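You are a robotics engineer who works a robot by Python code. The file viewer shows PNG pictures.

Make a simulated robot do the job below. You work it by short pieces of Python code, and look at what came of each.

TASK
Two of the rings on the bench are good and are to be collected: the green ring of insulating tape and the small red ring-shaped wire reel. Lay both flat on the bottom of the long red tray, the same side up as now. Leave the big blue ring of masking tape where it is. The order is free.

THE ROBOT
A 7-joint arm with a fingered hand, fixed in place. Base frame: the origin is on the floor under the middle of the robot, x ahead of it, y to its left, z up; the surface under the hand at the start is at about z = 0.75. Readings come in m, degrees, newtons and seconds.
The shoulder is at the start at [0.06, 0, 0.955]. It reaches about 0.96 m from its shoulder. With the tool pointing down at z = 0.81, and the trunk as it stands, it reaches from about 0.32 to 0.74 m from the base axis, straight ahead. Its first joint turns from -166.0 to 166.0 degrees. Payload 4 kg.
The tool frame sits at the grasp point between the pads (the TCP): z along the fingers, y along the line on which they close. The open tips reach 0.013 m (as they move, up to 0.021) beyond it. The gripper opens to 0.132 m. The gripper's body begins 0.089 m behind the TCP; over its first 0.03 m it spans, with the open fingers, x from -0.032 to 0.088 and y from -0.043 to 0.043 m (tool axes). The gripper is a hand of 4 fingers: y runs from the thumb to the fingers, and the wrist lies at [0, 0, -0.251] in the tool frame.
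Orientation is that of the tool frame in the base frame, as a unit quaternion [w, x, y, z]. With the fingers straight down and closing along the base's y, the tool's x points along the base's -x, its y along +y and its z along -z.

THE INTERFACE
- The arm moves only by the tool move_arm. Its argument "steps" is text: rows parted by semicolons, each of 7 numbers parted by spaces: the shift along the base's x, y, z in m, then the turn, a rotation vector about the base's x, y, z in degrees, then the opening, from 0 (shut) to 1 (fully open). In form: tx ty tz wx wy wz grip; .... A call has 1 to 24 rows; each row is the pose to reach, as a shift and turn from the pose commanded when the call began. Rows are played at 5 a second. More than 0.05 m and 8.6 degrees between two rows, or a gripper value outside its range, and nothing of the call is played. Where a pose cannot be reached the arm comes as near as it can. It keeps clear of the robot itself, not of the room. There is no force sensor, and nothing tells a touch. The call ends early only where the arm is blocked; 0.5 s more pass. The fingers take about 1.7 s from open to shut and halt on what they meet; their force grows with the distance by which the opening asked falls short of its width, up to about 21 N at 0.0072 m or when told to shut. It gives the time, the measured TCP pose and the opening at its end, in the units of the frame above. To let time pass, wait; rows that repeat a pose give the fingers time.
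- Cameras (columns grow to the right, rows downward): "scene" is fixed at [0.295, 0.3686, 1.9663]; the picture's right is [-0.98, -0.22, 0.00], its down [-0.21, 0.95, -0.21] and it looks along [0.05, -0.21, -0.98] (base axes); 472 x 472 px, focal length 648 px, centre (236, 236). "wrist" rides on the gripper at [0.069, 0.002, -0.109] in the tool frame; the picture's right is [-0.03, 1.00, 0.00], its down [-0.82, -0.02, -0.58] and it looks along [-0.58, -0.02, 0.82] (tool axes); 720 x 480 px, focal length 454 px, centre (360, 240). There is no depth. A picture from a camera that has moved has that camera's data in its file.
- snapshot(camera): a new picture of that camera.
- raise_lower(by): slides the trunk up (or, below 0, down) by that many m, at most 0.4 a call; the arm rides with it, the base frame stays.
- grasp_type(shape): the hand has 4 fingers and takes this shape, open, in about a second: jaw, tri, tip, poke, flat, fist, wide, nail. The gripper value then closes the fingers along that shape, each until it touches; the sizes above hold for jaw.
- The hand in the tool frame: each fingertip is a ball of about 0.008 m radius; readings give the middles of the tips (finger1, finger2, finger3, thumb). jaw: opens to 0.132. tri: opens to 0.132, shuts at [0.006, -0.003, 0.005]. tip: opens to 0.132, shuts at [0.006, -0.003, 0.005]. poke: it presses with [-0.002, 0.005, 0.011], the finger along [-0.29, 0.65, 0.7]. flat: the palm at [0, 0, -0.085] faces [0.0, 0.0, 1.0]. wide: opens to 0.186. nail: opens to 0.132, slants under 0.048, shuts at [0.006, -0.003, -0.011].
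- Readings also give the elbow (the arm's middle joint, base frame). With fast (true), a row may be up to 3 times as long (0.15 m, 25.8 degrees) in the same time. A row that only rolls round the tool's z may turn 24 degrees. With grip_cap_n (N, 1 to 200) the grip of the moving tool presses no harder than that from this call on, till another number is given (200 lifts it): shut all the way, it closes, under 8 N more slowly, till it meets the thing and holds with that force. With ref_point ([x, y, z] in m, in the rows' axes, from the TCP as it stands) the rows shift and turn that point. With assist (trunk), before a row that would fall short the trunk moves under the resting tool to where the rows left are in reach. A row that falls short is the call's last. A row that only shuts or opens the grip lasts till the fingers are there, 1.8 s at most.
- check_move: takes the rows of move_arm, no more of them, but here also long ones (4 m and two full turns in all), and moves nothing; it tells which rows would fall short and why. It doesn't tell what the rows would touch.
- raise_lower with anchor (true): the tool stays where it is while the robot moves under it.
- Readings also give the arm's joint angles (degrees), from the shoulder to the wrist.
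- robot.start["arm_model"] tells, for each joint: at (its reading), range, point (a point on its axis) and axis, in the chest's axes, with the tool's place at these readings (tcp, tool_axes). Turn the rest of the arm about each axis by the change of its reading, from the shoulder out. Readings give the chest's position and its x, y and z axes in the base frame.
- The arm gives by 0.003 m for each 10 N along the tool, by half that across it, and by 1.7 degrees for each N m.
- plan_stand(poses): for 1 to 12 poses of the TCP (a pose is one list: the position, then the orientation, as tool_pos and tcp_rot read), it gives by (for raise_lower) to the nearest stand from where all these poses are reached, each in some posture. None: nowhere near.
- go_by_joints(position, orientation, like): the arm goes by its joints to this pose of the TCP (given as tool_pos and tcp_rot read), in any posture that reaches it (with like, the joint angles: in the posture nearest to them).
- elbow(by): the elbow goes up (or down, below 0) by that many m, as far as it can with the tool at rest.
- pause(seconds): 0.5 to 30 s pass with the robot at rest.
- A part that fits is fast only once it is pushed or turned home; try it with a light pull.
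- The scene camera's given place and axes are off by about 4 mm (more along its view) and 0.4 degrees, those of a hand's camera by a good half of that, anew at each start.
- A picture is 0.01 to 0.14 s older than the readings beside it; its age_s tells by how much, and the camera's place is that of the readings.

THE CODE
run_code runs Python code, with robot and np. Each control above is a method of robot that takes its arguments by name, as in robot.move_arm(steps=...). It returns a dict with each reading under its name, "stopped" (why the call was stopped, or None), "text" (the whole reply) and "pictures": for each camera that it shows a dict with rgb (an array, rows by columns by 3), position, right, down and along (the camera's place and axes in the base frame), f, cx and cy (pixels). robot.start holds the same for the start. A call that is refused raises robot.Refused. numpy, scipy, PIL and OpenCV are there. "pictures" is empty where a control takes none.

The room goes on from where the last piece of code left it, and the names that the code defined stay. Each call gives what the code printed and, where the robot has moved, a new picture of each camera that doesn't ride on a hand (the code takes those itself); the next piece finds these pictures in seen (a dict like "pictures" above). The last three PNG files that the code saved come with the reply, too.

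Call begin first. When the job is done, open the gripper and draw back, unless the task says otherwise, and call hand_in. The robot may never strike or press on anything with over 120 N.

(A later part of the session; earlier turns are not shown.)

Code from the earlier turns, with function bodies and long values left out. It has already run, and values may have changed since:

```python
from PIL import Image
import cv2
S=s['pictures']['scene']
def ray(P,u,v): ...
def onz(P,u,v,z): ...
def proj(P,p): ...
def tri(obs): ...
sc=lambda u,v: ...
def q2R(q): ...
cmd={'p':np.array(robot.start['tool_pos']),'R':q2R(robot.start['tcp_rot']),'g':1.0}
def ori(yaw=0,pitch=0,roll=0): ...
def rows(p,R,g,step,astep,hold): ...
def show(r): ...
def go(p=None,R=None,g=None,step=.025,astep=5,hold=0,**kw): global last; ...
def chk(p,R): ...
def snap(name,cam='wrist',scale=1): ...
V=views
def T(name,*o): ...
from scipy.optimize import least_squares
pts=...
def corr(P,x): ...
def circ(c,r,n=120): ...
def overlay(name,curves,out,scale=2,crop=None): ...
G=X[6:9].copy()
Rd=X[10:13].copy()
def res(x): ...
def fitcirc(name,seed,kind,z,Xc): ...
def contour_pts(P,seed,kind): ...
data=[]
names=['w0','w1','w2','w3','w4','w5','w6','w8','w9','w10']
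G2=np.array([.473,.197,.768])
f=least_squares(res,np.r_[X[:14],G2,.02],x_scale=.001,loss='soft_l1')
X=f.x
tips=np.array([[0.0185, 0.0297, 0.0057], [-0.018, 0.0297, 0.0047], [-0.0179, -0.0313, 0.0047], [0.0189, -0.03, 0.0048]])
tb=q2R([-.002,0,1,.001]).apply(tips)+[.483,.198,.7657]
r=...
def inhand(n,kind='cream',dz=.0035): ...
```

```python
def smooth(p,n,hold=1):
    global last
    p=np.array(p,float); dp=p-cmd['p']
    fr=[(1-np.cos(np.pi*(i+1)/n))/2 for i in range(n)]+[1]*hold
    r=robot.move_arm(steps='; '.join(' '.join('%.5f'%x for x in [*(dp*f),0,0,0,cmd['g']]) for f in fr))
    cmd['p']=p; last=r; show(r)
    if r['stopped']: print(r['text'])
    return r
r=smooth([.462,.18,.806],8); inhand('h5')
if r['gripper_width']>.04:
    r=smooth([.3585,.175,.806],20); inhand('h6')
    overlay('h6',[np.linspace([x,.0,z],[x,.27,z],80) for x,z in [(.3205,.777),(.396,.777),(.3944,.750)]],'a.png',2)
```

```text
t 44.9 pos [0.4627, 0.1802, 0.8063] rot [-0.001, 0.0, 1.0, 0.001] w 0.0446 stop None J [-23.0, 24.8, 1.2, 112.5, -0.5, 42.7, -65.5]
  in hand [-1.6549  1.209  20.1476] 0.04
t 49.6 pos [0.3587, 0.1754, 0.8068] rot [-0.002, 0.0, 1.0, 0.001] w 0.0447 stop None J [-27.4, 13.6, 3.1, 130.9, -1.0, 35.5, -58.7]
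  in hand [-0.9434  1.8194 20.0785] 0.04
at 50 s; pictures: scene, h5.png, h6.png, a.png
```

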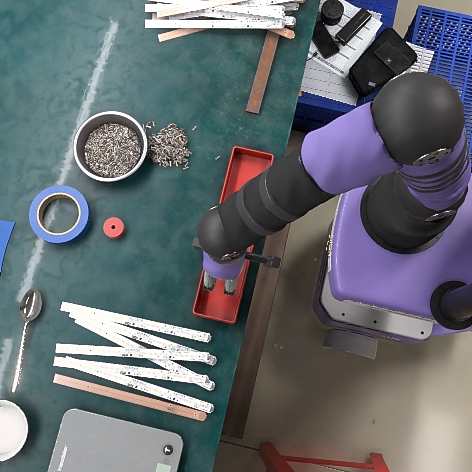

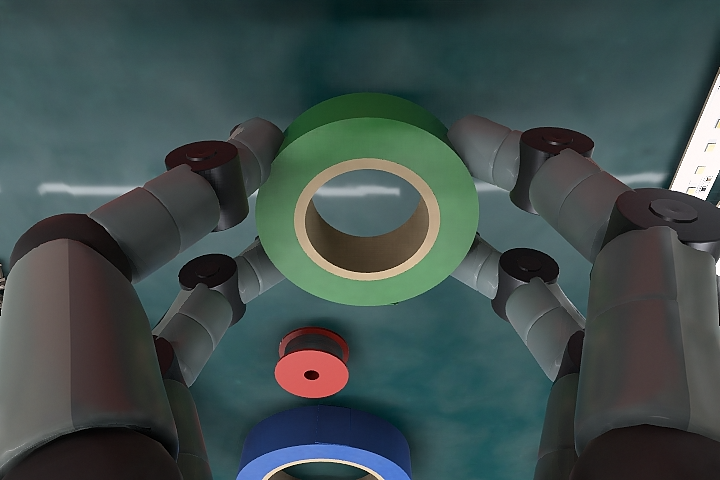

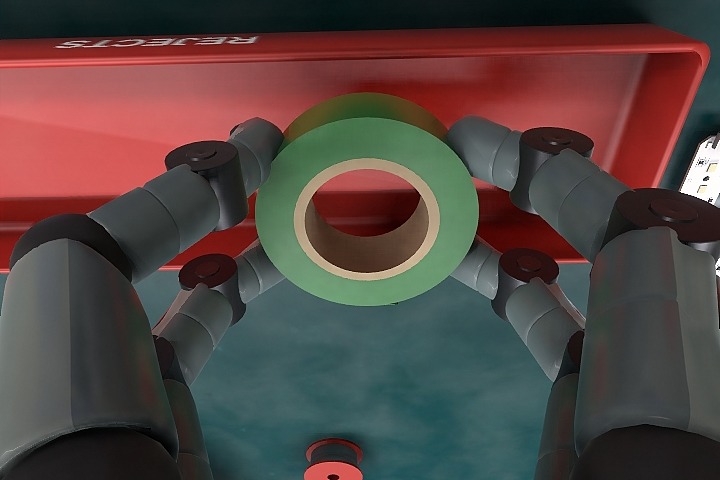

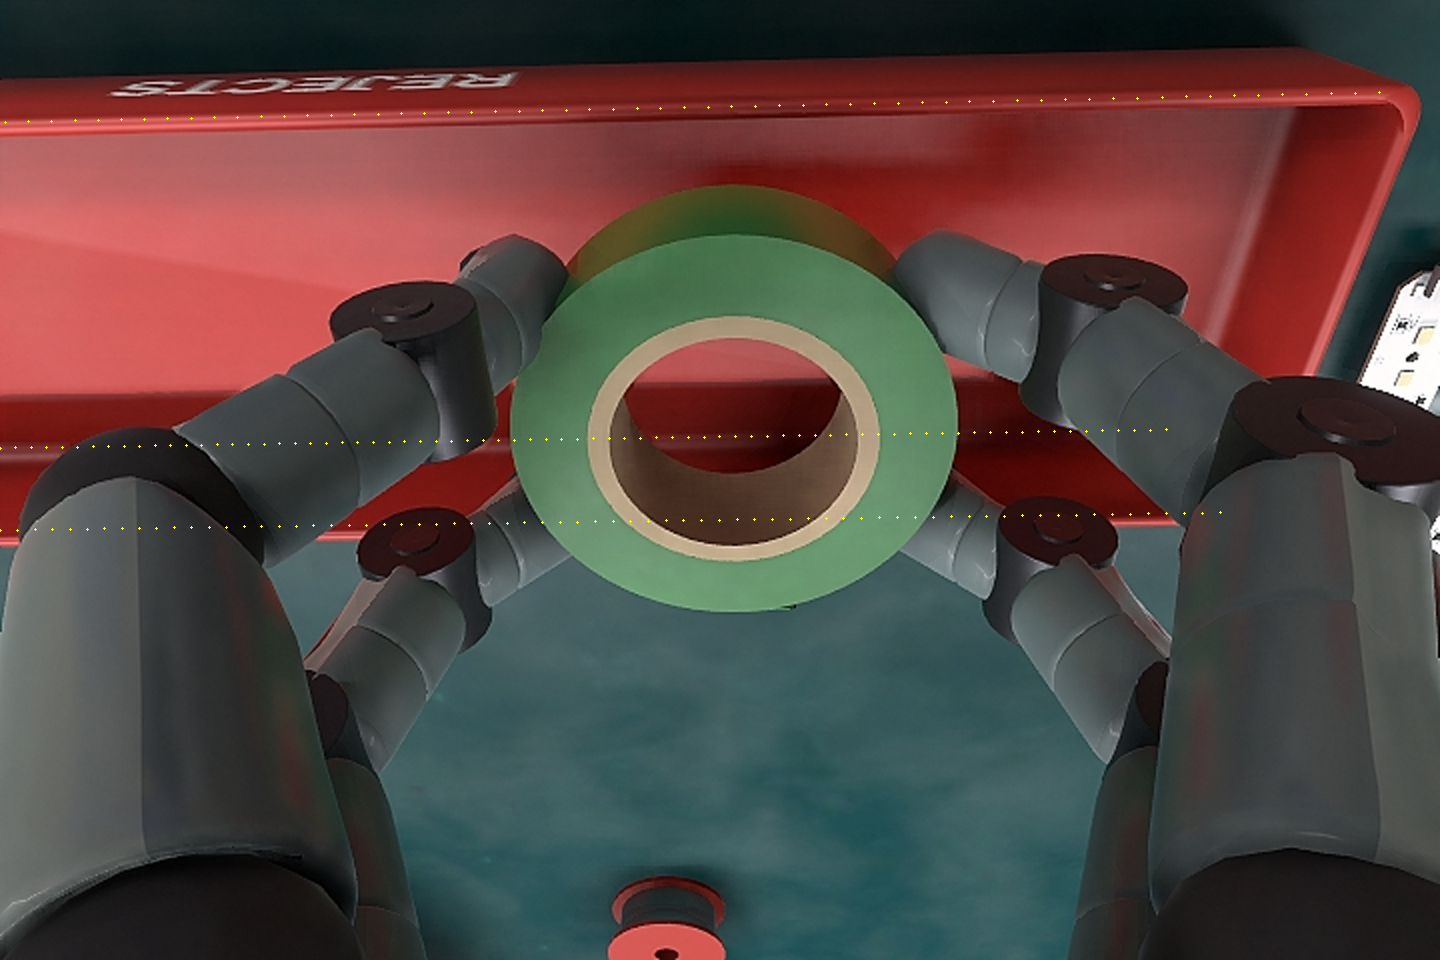

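```python
r=smooth([.359,.175,.785],7); inhand('h7')
r=smooth([.359,.175,.770],7); inhand('h8')
r=smooth([.359,.175,.7665],3); inhand('h9')
for n in ('h6','h7','h8','h9'):
    c=contour_pts(V[n],(366,218),'cream'); print(n,cv2.fitEllipse(c.astype(np.float32)))
Image.fromarray(V['h9']['rgb']).resize((1440,960),Image.BICUBIC).save('h9.png')
```

```text
t 51.7 pos [0.3597, 0.1741, 0.7846] rot [-0.002, 0.0, 1.0, 0.001] w 0.0447 stop None J [-29.8, 16.7, 0.5, 131.8, 0.0, 31.5, -59.7]
  in hand [-1.7323  2.0058 20.2232] 0.04
t 53.8 pos [0.3601, 0.1749, 0.7701] rot [-0.002, 0.0, 1.0, 0.001] w 0.0447 stop None J [-29.7, 18.8, 0.6, 132.4, -0.1, 28.8, -59.6]
  in hand [-1.0635  1.8929 20.2552] 0.04
t 55.1 pos [0.3593, 0.1748, 0.7676] rot [-0.001, 0.001, 1.0, 0.001] w 0.0447 stop None J [-29.8, 19.1, 0.6, 132.5, -0.2, 28.4, -59.5]
  in hand [-1.1709  1.5452 20.3089] 0.04
h6 ((366.7726135253906, 219.46153259277344), (122.18281555175781, 146.11968994140625), 88.93505859375)
h7 ((366.7565612792969, 219.4442901611328), (122.15621185302734, 146.1280975341797), 88.87916564941406)
h8 ((366.77276611328125, 219.4947967529297), (121.99745178222656, 146.05776977539062), 88.97500610351562)
h9 ((366.7949523925781, 219.654052734375), (122.50017547607422, 146.35719299316406), 88.48596954345703)
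at 55 s; pictures: scene, h7.png, h8.png, h9.png
```

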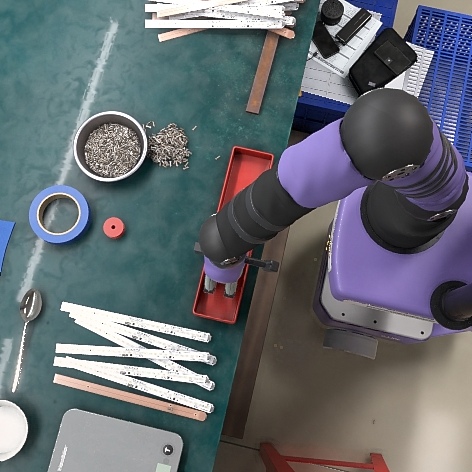

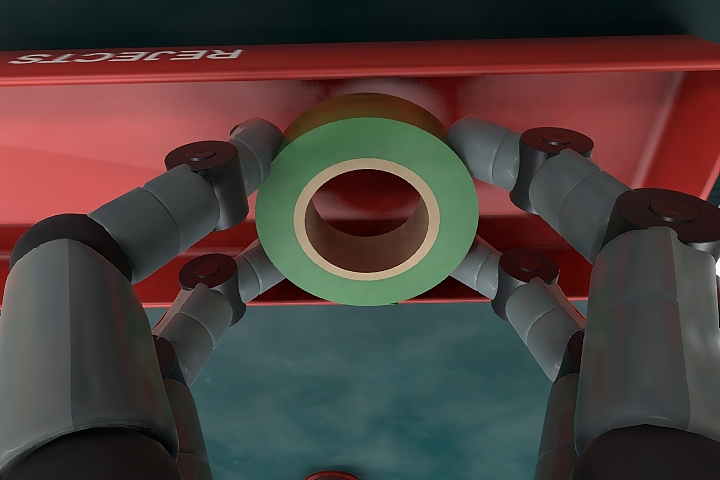

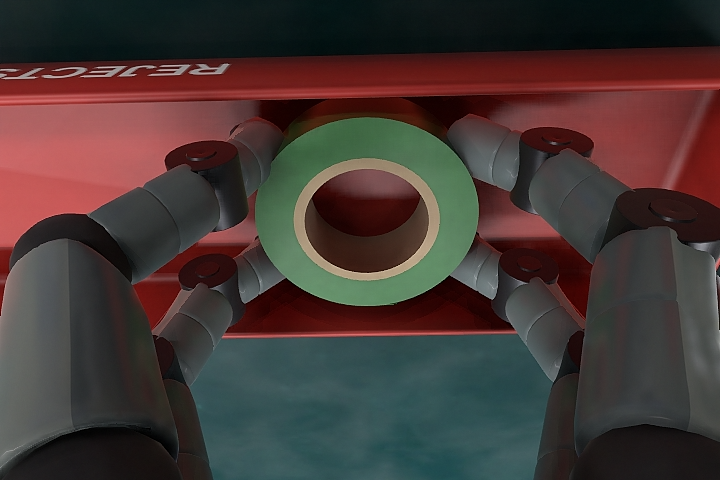

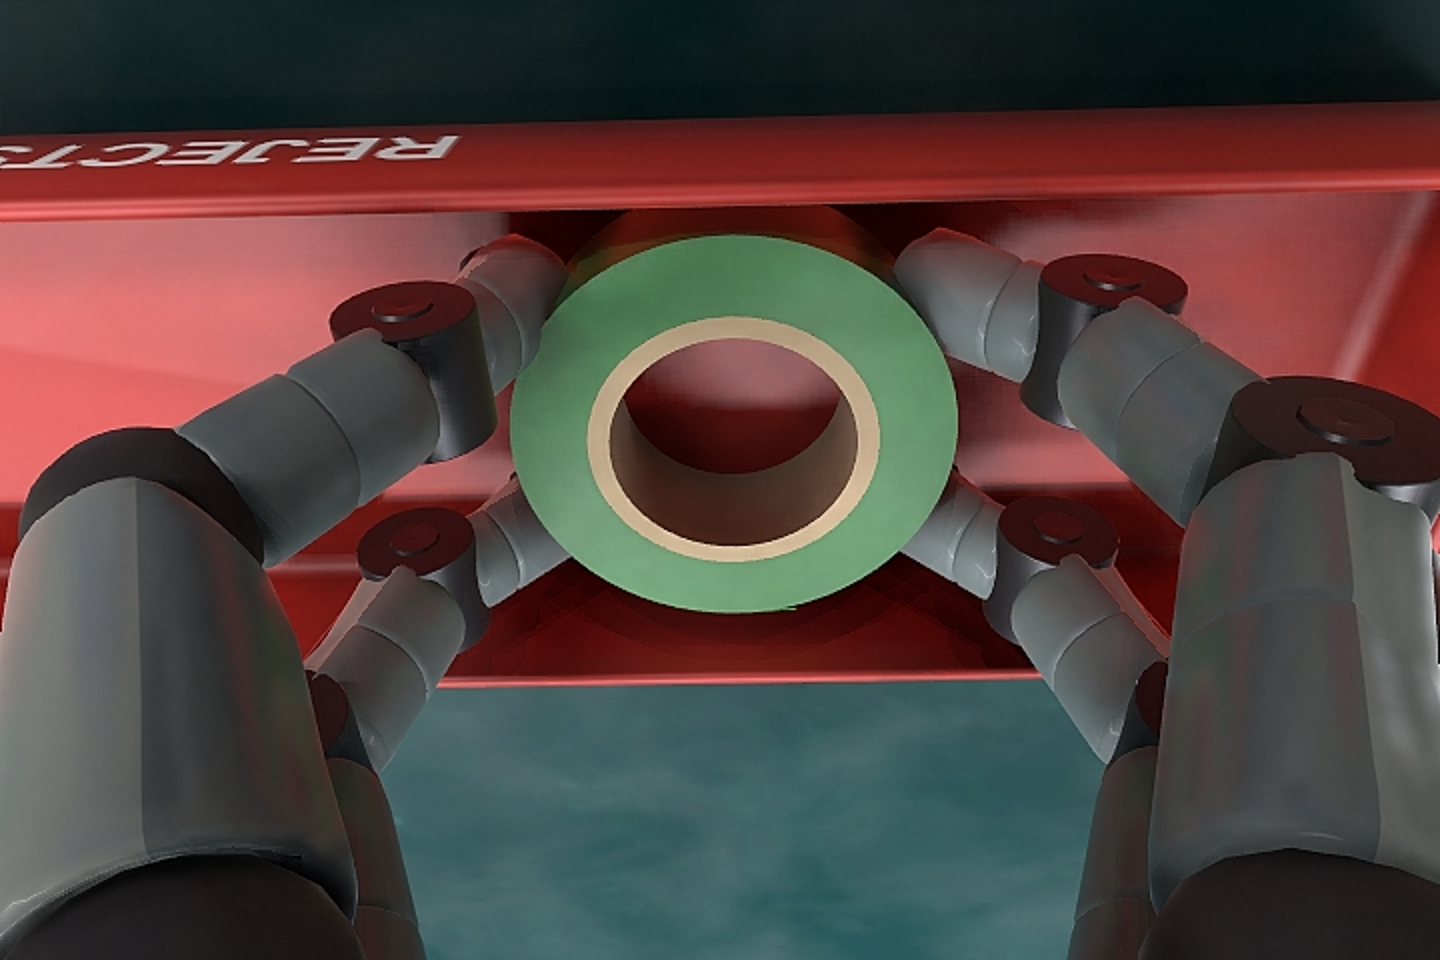

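```python
go(g=.55,hold=1)
snap('r1')
smooth([.359,.175,.84],10)
snap('r2',scale=2)
print(fitcirc('r2',[.359,.176,.771],'cream',.771,X))
```

```text
t 57.0 pos [0.3598, 0.1748, 0.7672] rot [0.0, 0.001, 1.0, 0.0] w 0.0809 stop None J [-30.0, 19.1, 0.4, 132.5, -0.4, 28.3, -59.1]
t 59.6 pos [0.3603, 0.1748, 0.84] rot [-0.002, 0.0, 1.0, 0.001] w 0.0724 stop None J [-29.1, 9.6, 1.2, 128.7, -0.1, 41.7, -59.6]
(array([0.3588, 0.1765, 0.0204]), np.float64(4.5979771063107394e-05))
at 60 s; pictures: scene, r1.png, r2.png
```

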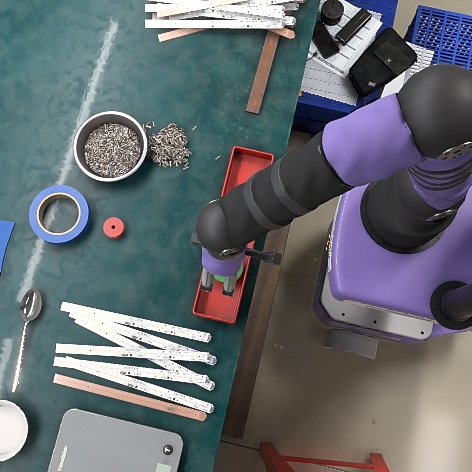

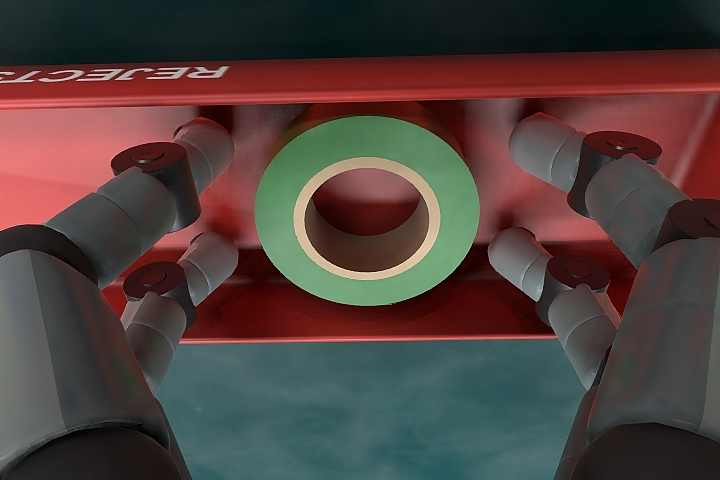

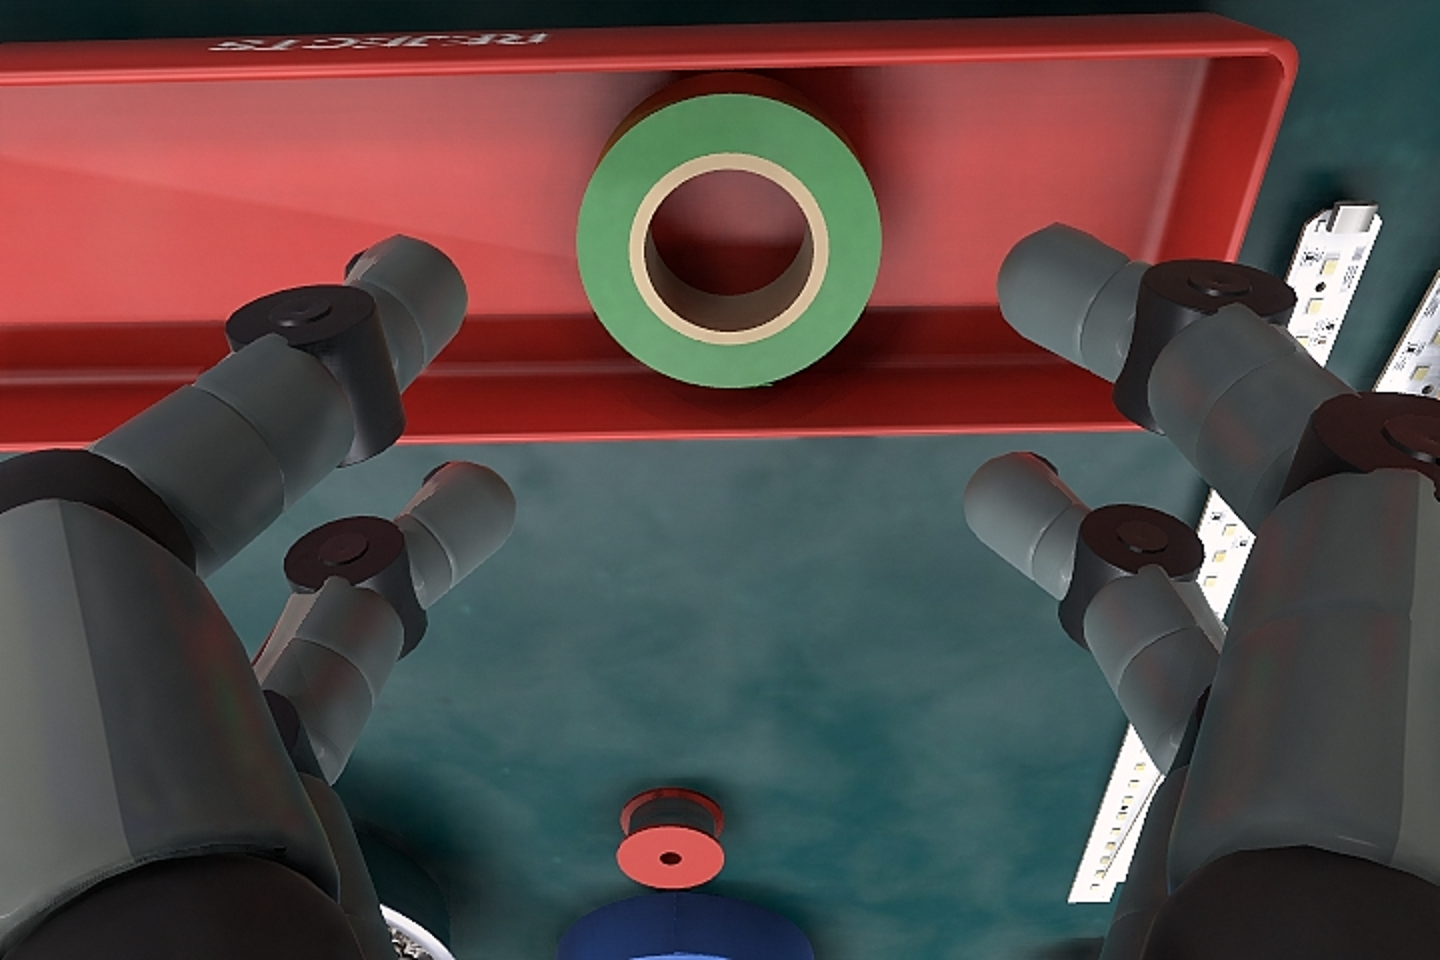

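```python
W0=corr(V['w0'],X)
for z in (.78,.79,.80,.81):
    a=np.array([onz(W0,u,v,z)[:2] for u,v in [(156,228),(330,250),(235,172),(255,311),(300,200),(190,287)]])
    b=np.array([onz(S,u,v,z)[:2] for u,v in [(74,146),(148,147),(111,111),(111,181)]])
    fc=lambda q:least_squares(lambda x:np.hypot(q[:,0]-x[0],q[:,1]-x[1])-x[2],[*q.mean(0),.05]).x
    print(z,fc(a),fc(b))
print('blue edge',onz(W0,421,246,.773))
go([.55,.16,.87],step=.03)
for sh in ('tip','tri'):
    r=robot.grasp_type(shape=sh); print(sh,r['gripper_width'],r['fingertips'])
    for g in (.45,.25,.1):
        r=go(g=g); print(g,r['fingertips'])
        if g==.25: snap(sh)
```

```text
0.78 [0.6293 0.0033 0.07  ] [ 0.6255 -0.003   0.0714]
0.79 [0.6219 0.0068 0.0676] [0.6227 0.0001 0.0708]
0.8 [0.6145 0.0102 0.0653] [0.6199 0.0033 0.0702]
0.81 [0.6071 0.0136 0.063 ] [0.6171 0.0064 0.0696]
blue edge [0.6337 0.1497 0.773 ]
t 61.4 pos [0.5499, 0.1606, 0.8709] rot [-0.002, 0.0, 1.0, 0.001] w 0.0724 stop None J [-18.4, 29.2, -0.5, 91.8, 0.5, 59.2, -72.3]
tip 0.1273 [[0.0178, 0.0739, 0.006], [-0.0178, 0.0726, 0.0061], [-0.018, -0.0746, 0.0059], [0.0188, -0.0738, 0.0051]]
t 64.3 pos [0.5496, 0.1607, 0.8708] rot [-0.001, 0.0, 1.0, 0.001] w 0.0582 stop None J [-18.5, 29.0, -0.5, 92.0, 0.4, 59.0, -72.2]
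0.45 [[0.0175, 0.0362, 0.0051], [-0.0181, 0.0376, 0.0046], [-0.0181, -0.0371, 0.0045], [0.0177, -0.0367, 0.0051]]
t 65.5 pos [0.5495, 0.1607, 0.8707] rot [-0.001, 0.0, 1.0, 0.001] w 0.0331 stop None J [-18.5, 29.0, -0.5, 92.0, 0.4, 59.0, -72.2]
0.25 [[0.0184, 0.0243, 0.005], [-0.0185, 0.0237, 0.0052], [-0.0176, -0.0244, 0.0057], [0.0184, -0.0243, 0.0048]]
t 66.7 pos [0.5495, 0.1607, 0.8708] rot [-0.001, 0.0, 1.0, 0.001] w 0.0118 stop None J [-18.5, 29.0, -0.5, 92.0, 0.4, 59.0, -72.2]
0.1 [[0.0182, 0.0117, 0.0045], [-0.0174, 0.0143, 0.0042], [-0.0177, -0.0131, 0.0046], [0.0186, -0.0134, 0.0047]]
tri 0.1214 [[0.0176, 0.074, 0.0062], [-0.0186, 0.073, 0.0064], [-0.0181, -0.0724, 0.0062], [0.018, -0.0722, 0.0066]]
t 69.9 pos [0.5496, 0.1607, 0.8708] rot [-0.001, 0.0, 1.0, 0.001] w 0.0577 stop None J [-18.5, 29.0, -0.5, 92.0, 0.4, 59.0, -72.2]
0.45 [[0.0181, 0.0373, 0.0046], [-0.0171, 0.037, 0.0048], [-0.0183, -0.0365, 0.005], [0.0177, -0.037, 0.0051]]
t 71.0 pos [0.5495, 0.1607, 0.8708] rot [-0.001, 0.0, 1.0, 0.001] w 0.031 stop None J [-18.5, 29.0, -0.5, 92.0, 0.5, 59.0, -72.2]
0.25 [[0.0175, 0.0212, 0.0037], [-0.0179, 0.0211, 0.0041], [-0.0188, -0.0201, 0.0038], [0.0176, -0.0228, 0.0037]]
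t 72.3 pos [0.5495, 0.1607, 0.8707] rot [-0.001, 0.0, 1.0, 0.001] w 0.0121 stop None J [-18.5, 29.0, -0.5, 92.0, 0.5, 59.0, -72.2]
0.1 [[0.0182, 0.011, 0.0036], [-0.0177, 0.0111, 0.0042], [-0.0189, -0.0108, 0.0041], [0.0178, -0.011, 0.0042]]
at 72 s; pictures: scene, tip.png, tri.png
```

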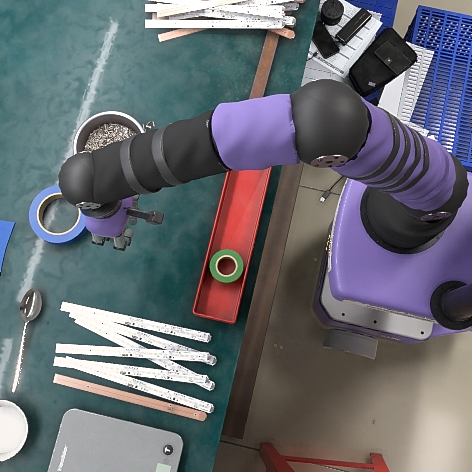

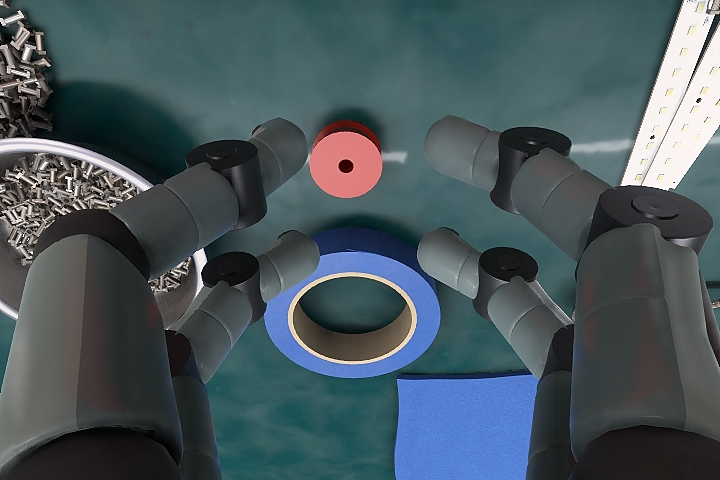

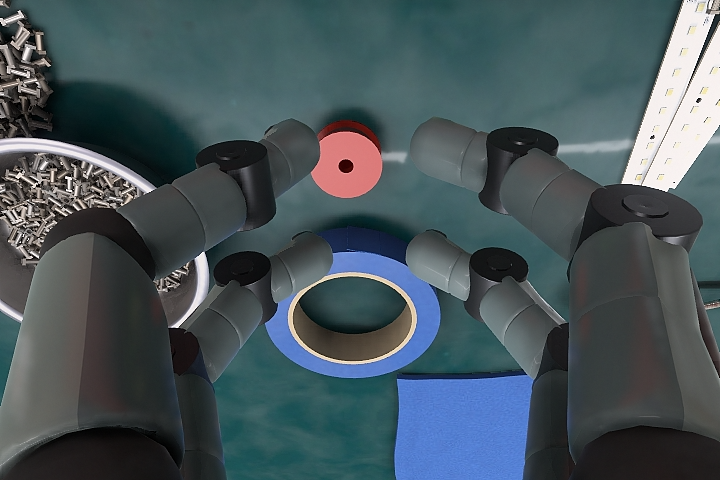

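```python
r=robot.grasp_type(shape='jaw'); cmd['g']=1.0
go(g=.36)
go([.5836,.152,.82],step=.02,hold=1)
snap('q1'); print(fitcirc('q1',[.5836,.152,.7655],'red',.7655,X))
smooth([.5836,.152,.785],6)
snap('q2'); print(fitcirc('q2',[.5836,.152,.7655],'red',.7655,X))
```

```text
t 75.5 pos [0.5495, 0.1607, 0.8707] rot [-0.001, 0.0, 1.0, 0.001] w 0.047 stop None J [-18.5, 29.0, -0.5, 92.0, 0.4, 59.0, -72.2]
t 76.7 pos [0.5833, 0.1509, 0.8192] rot [-0.001, 0.001, 1.0, 0.001] w 0.047 stop None J [-17.7, 36.9, -2.3, 87.9, 1.9, 55.3, -75.2]
(array([0.583 , 0.1511, 0.0188]), np.float64(6.909281734134317e-05))
t 78.2 pos [0.5833, 0.1515, 0.7837] rot [-0.001, 0.0, 1.0, 0.001] w 0.047 stop None J [-17.5, 39.8, -2.0, 89.3, 1.8, 51.0, -75.2]
(array([0.5838, 0.1526, 0.0187]), np.float64(8.313845232187267e-05))
at 78 s; pictures: scene, q1.png, q2.png
```

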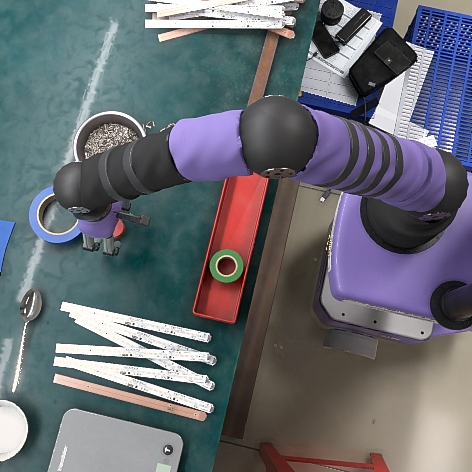

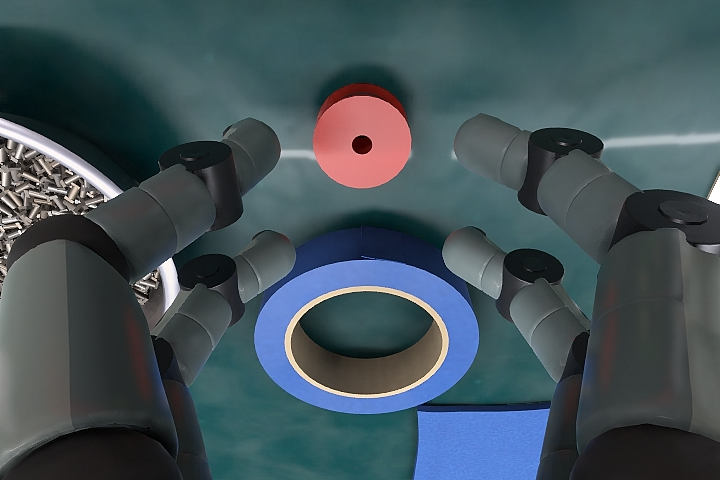

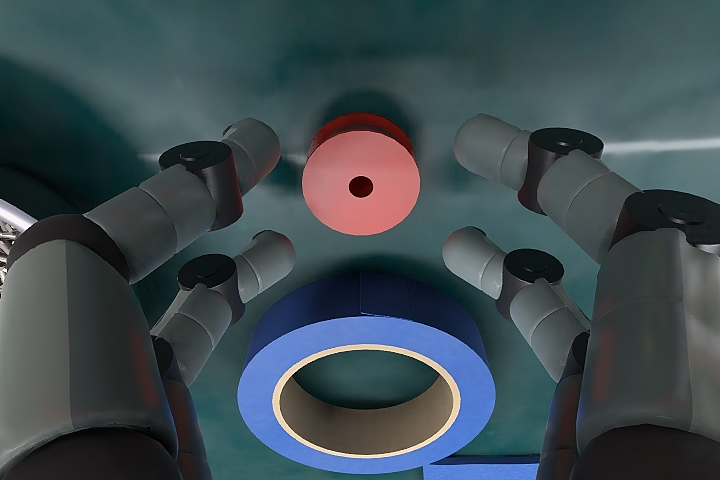

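```python
smooth([.5836,.1515,.7648],7)
snap('q3'); print(fitcirc('q3',[.5836,.152,.7655],'red',.7655,X))
r=go(g=0,grip_cap_n=5,hold=2); print(r['fingertips'])
snap('q4'); print(fitcirc('q4',[.5836,.152,.7655],'red',.7655,X))
r=go(g=0,grip_cap_n=13,hold=2); print(r['fingertips'])
snap('q5',scale=2); print(fitcirc('q5',[.5836,.152,.7655],'red',.7655,X))
```

```text
t 79.9 pos [0.5841, 0.1528, 0.7637] rot [-0.001, 0.0, 1.0, 0.001] w 0.047 stop None J [-17.3, 41.5, -1.8, 90.0, 1.8, 48.5, -75.1]
(array([0.5857, 0.1522, 0.0187]), np.float64(0.0007677774186938746))
t 81.8 pos [0.5841, 0.1528, 0.7638] rot [-0.001, 0.0, 1.0, 0.001] w 0.018 stop None J [-17.3, 41.5, -1.8, 90.0, 1.8, 48.5, -75.1]
[[0.0172, 0.0164, 0.0052], [-0.0177, 0.0178, 0.0045], [-0.0185, -0.0177, 0.0052], [0.0187, -0.0155, 0.0047]]
(array([0.5869, 0.1564, 0.0171]), np.float64(0.0028349585481143133))
t 82.9 pos [0.5841, 0.1528, 0.7637] rot [-0.001, 0.0, 1.0, 0.001] w 0.0173 stop None J [-17.4, 41.5, -1.8, 90.0, 1.8, 48.5, -75.1]
[[0.0173, 0.0136, 0.0034], [-0.0177, 0.0162, 0.0043], [-0.0183, -0.0164, 0.0053], [0.0188, -0.0135, 0.0043]]
(array([0.5869, 0.1555, 0.0176]), np.float64(0.0023145821861759253))
at 83 s; pictures: scene, q3.png, q4.png, q5.png
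```

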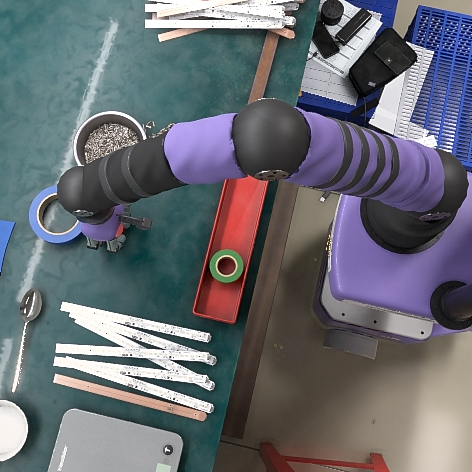

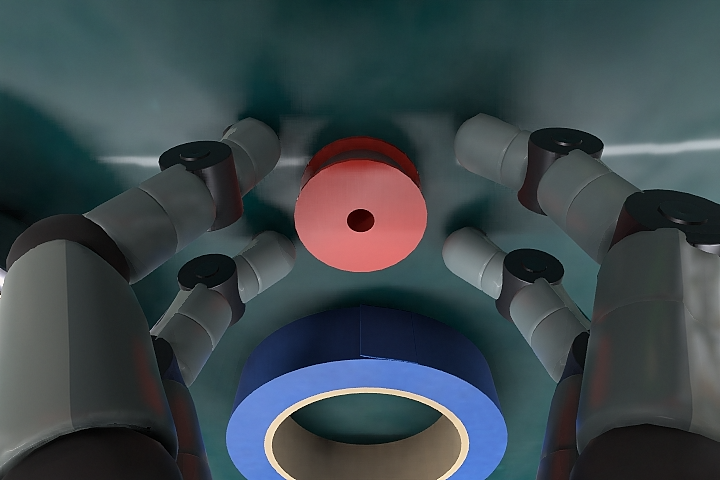

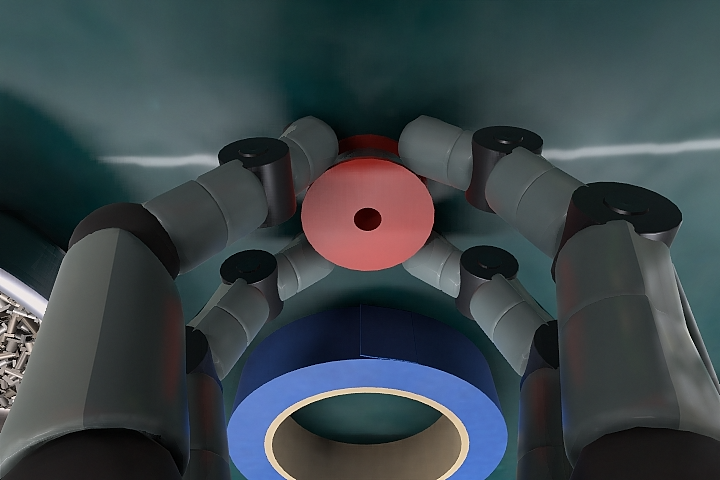

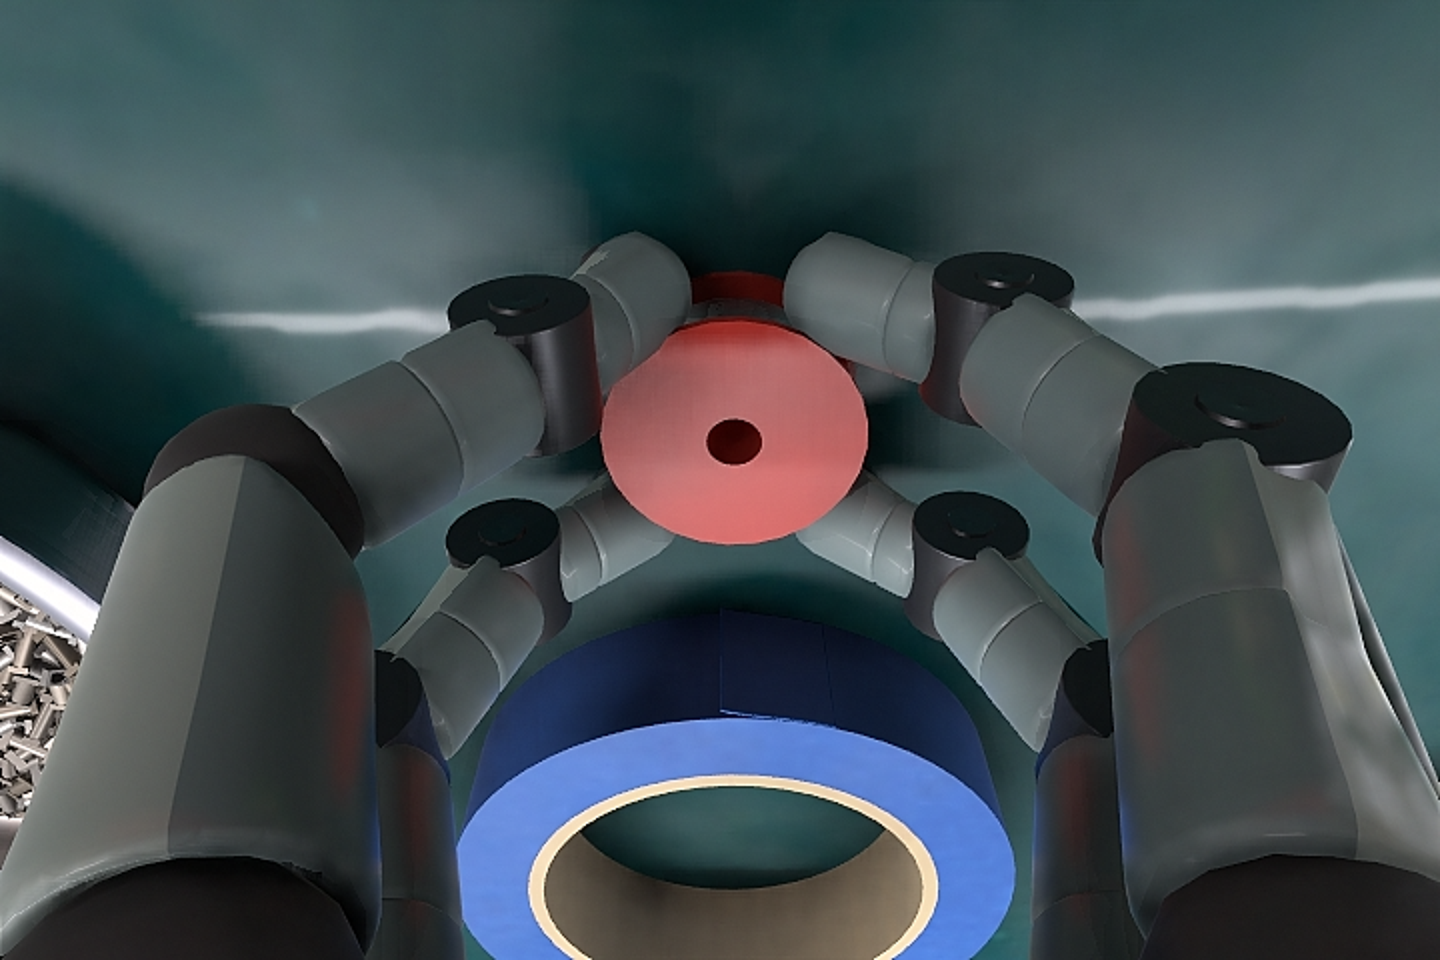

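```python
def hole(n):
    im=V[n]['rgb'].astype(int)[195:250,340:395]; m=(im[...,0]<110)&(im[...,1]<45); y,x=np.nonzero(m)
    print('  hole',n,len(x),x.mean()+340 if len(x) else None,y.mean()+195 if len(x) else None)
hole('q5')
r=smooth([.5836,.1515,.772],4); snap('q6'); hole('q6')
r=smooth([.55,.15,.772],6); snap('q7'); hole('q7')
if r['gripper_width']>.01:
    r=smooth([.455,.125,.772],14); snap('q8'); hole('q8')
```

```text
hole q5 484 366.6797520661157 220.51652892561984
t 84.2 pos [0.5847, 0.1525, 0.772] rot [-0.001, 0.0, 1.0, 0.001] w 0.0165 stop None J [-17.3, 40.9, -1.8, 89.8, 1.7, 49.4, -75.1]
  hole q6 489 366.879345603272 220.48261758691206
t 85.7 pos [0.5511, 0.151, 0.7725] rot [0.0, 0.0, 1.0, 0.001] w 0.0165 stop None J [-18.1, 36.7, -1.5, 97.9, 1.5, 45.4, -74.1]
  hole q7 490 366.9061224489796 220.48979591836735
t 89.2 pos [0.4555, 0.1243, 0.7712] rot [-0.001, 0.0, 1.0, 0.001] w 0.016 stop None J [-18.2, 25.7, -0.8, 119.2, 0.9, 35.1, -73.3]
  hole q8 490 368.1183673469388 220.5408163265306
at 89 s; pictures: scene, q6.png, q7.png, q8.png
```

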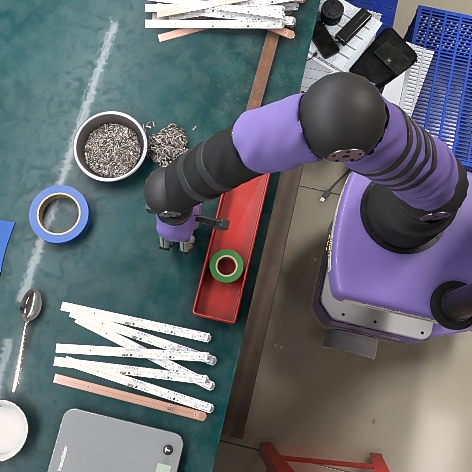

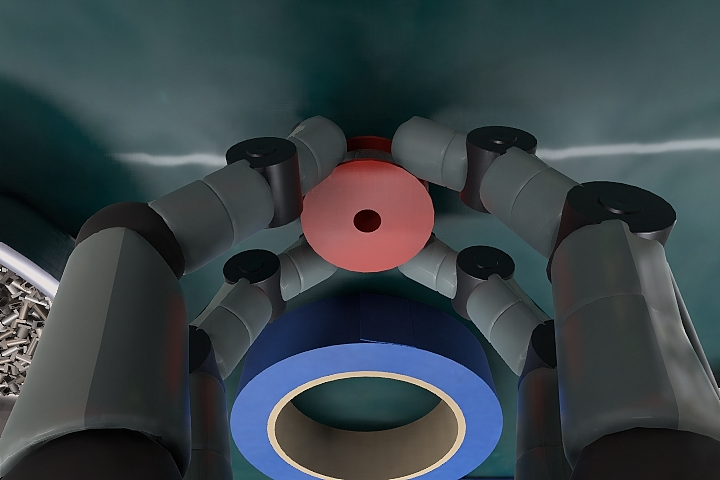

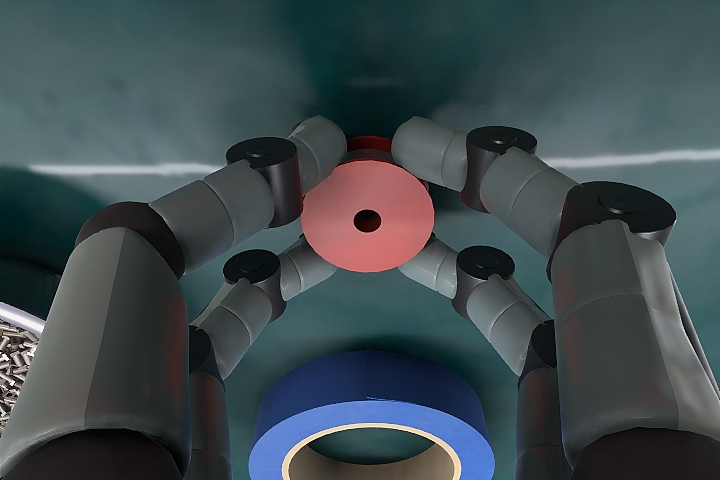

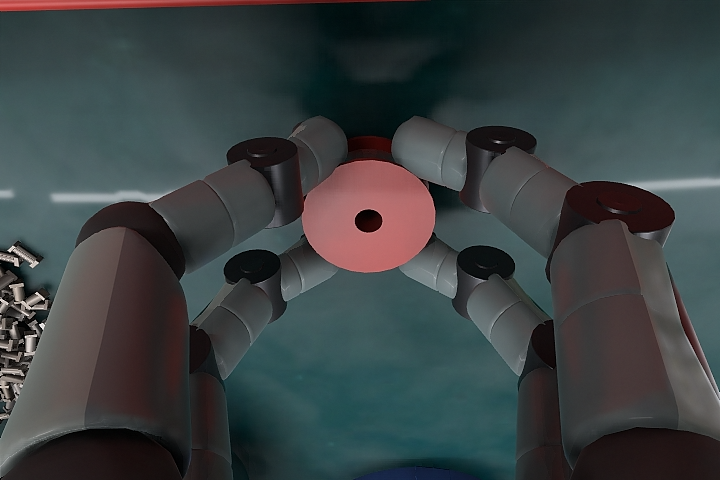

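```python
chk([.359,.07,.766],ori())
r=smooth([.455,.12,.805],7); snap('q9'); hole('q9')
if r['gripper_width']>.01:
    r=smooth([.359,.07,.805],18); snap('q10',scale=2); hole('q10')
```

```text
every row is in reach
fingertips at the last pose, as now bent (base frame): [[0.341, 0.084, 0.762], [0.377, 0.086, 0.761], [0.377, 0.054, 0.762], [0.34, 0.057, 0.761]]
t 91.3 pos [0.4554, 0.1204, 0.8057] rot [-0.001, 0.0, 1.0, 0.001] w 0.0163 stop None J [-17.5, 21.7, -0.7, 118.1, 0.6, 40.2, -73.6]
  hole q9 492 367.9715447154472 220.5528455284553
t 95.6 pos [0.3594, 0.0708, 0.8067] rot [-0.001, 0.0, 1.0, 0.001] w 0.0167 stop None J [-14.0, 9.3, -1.0, 137.8, 0.5, 33.0, -77.4]
  hole q10 489 368.01431492842534 221.04498977505114
at 96 s; pictures: scene, q9.png, q10.png
```

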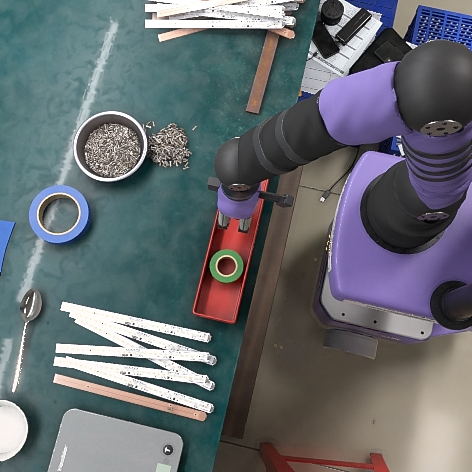

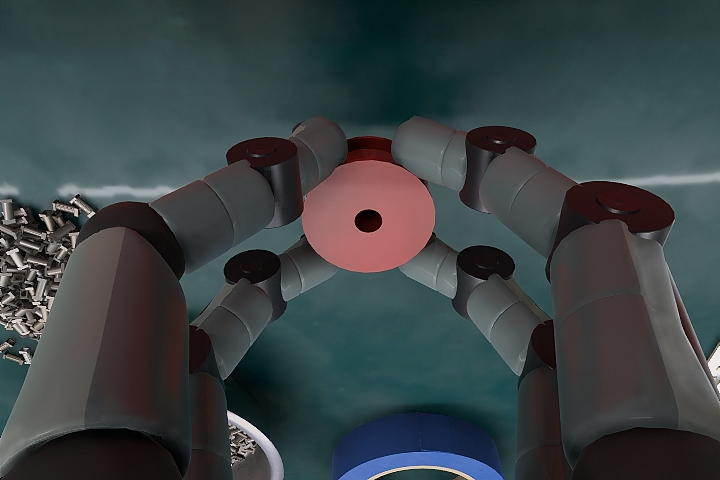

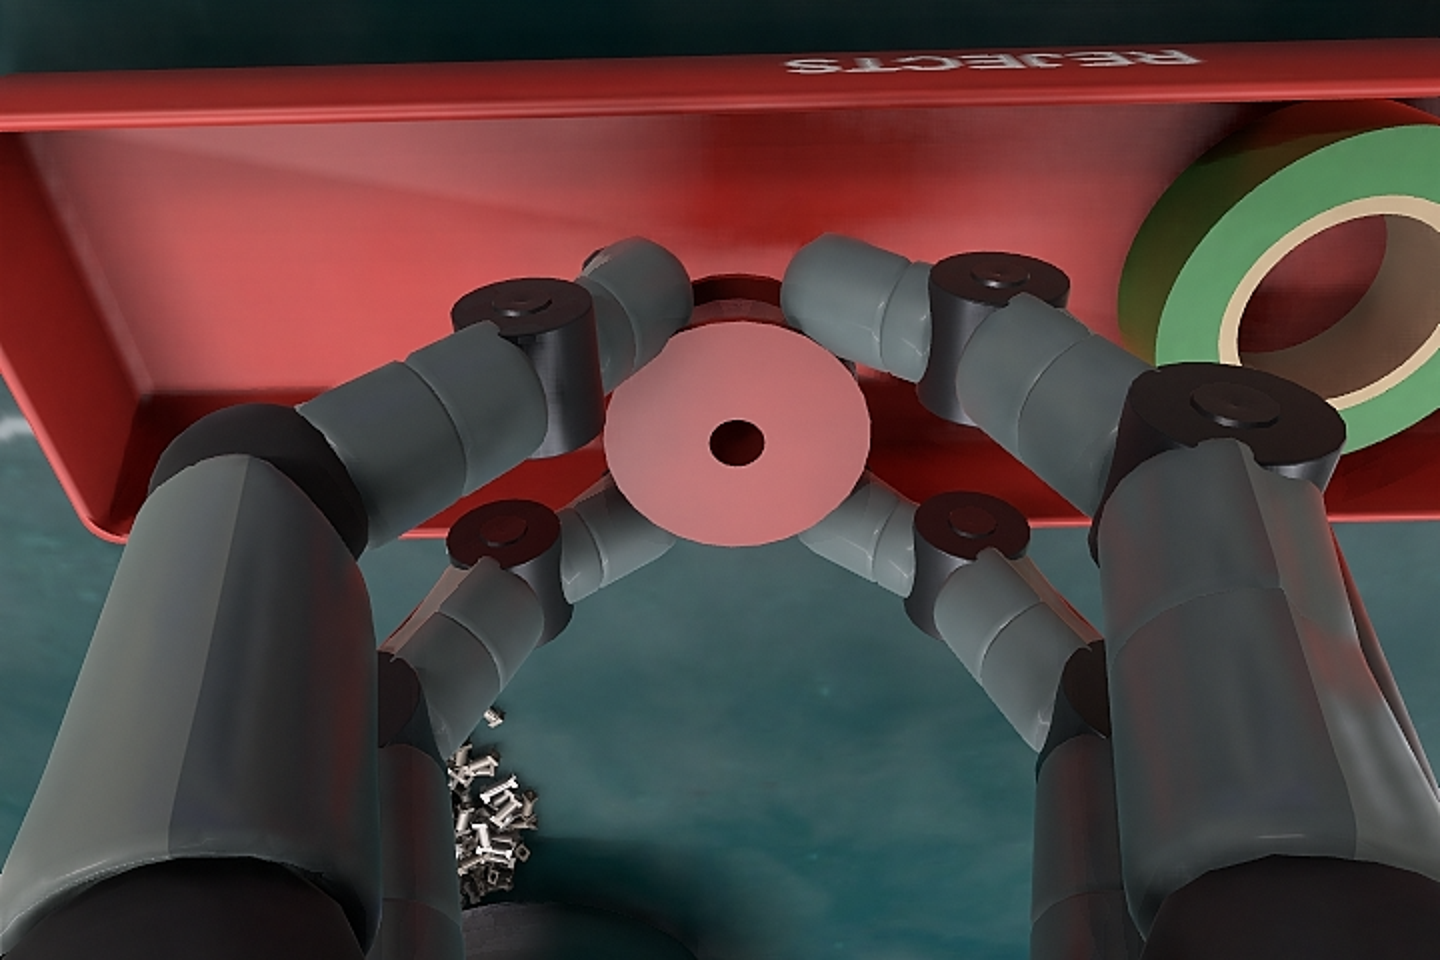

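```python
r=smooth([.3585,.07,.772],10); snap('q11'); hole('q11')
r=smooth([.3585,.07,.766],5); snap('q12',scale=2); hole('q12')
```

```text
t 98.3 pos [0.3584, 0.0695, 0.7714] rot [-0.001, 0.0, 1.0, 0.001] w 0.0172 stop None J [-13.7, 14.4, -0.6, 139.6, 0.7, 26.1, -77.5]
  hole q11 484 367.20454545454544 221.5289256198347
t 100.0 pos [0.3601, 0.0709, 0.7677] rot [0.0, 0.0, 1.0, 0.001] w 0.017 stop None J [-16.2, 15.2, -3.4, 139.7, 2.3, 25.1, -79.1]
  hole q12 491 367.4786150712831 221.64358452138492
at 100 s; pictures: scene, q11.png, q12.png
```

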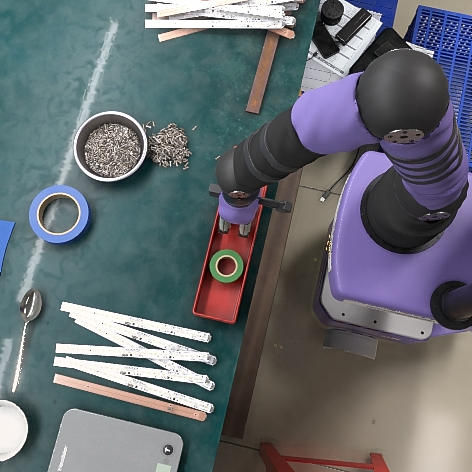

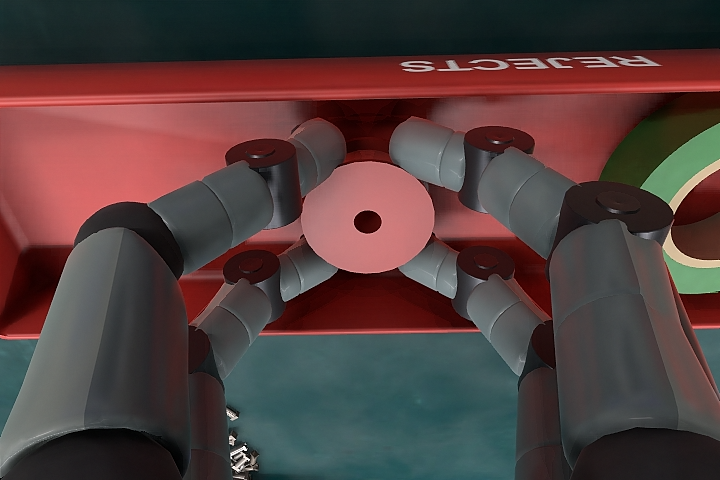

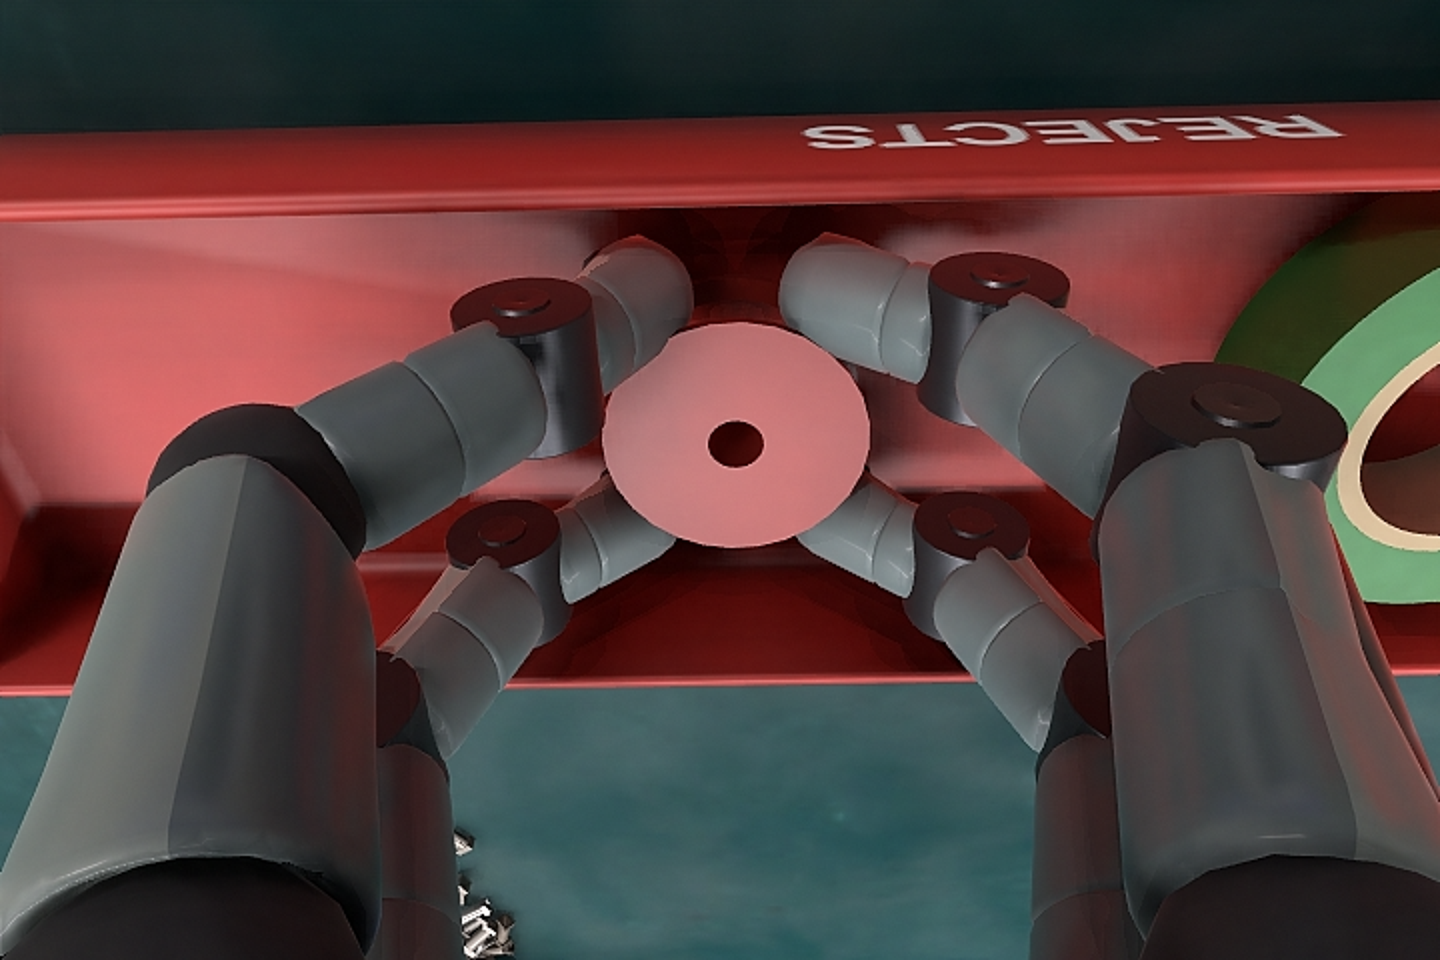

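```python
r=go(g=.36,hold=3); print(r['fingertips'])
snap('q13',scale=2); hole('q13')
```

```text
t 102.5 pos [0.3602, 0.0707, 0.7682] rot [0.002, 0.0, 1.0, 0.003] w 0.0464 stop None J [-16.0, 15.0, -3.3, 139.8, 2.5, 25.0, -79.4]
[[0.0177, 0.0306, 0.0045], [-0.0176, 0.0309, 0.0044], [-0.018, -0.0325, 0.005], [0.0178, -0.0288, 0.0047]]
  hole q13 493 366.8194726166329 220.06490872210952
at 102 s; pictures: scene, q13.png
```

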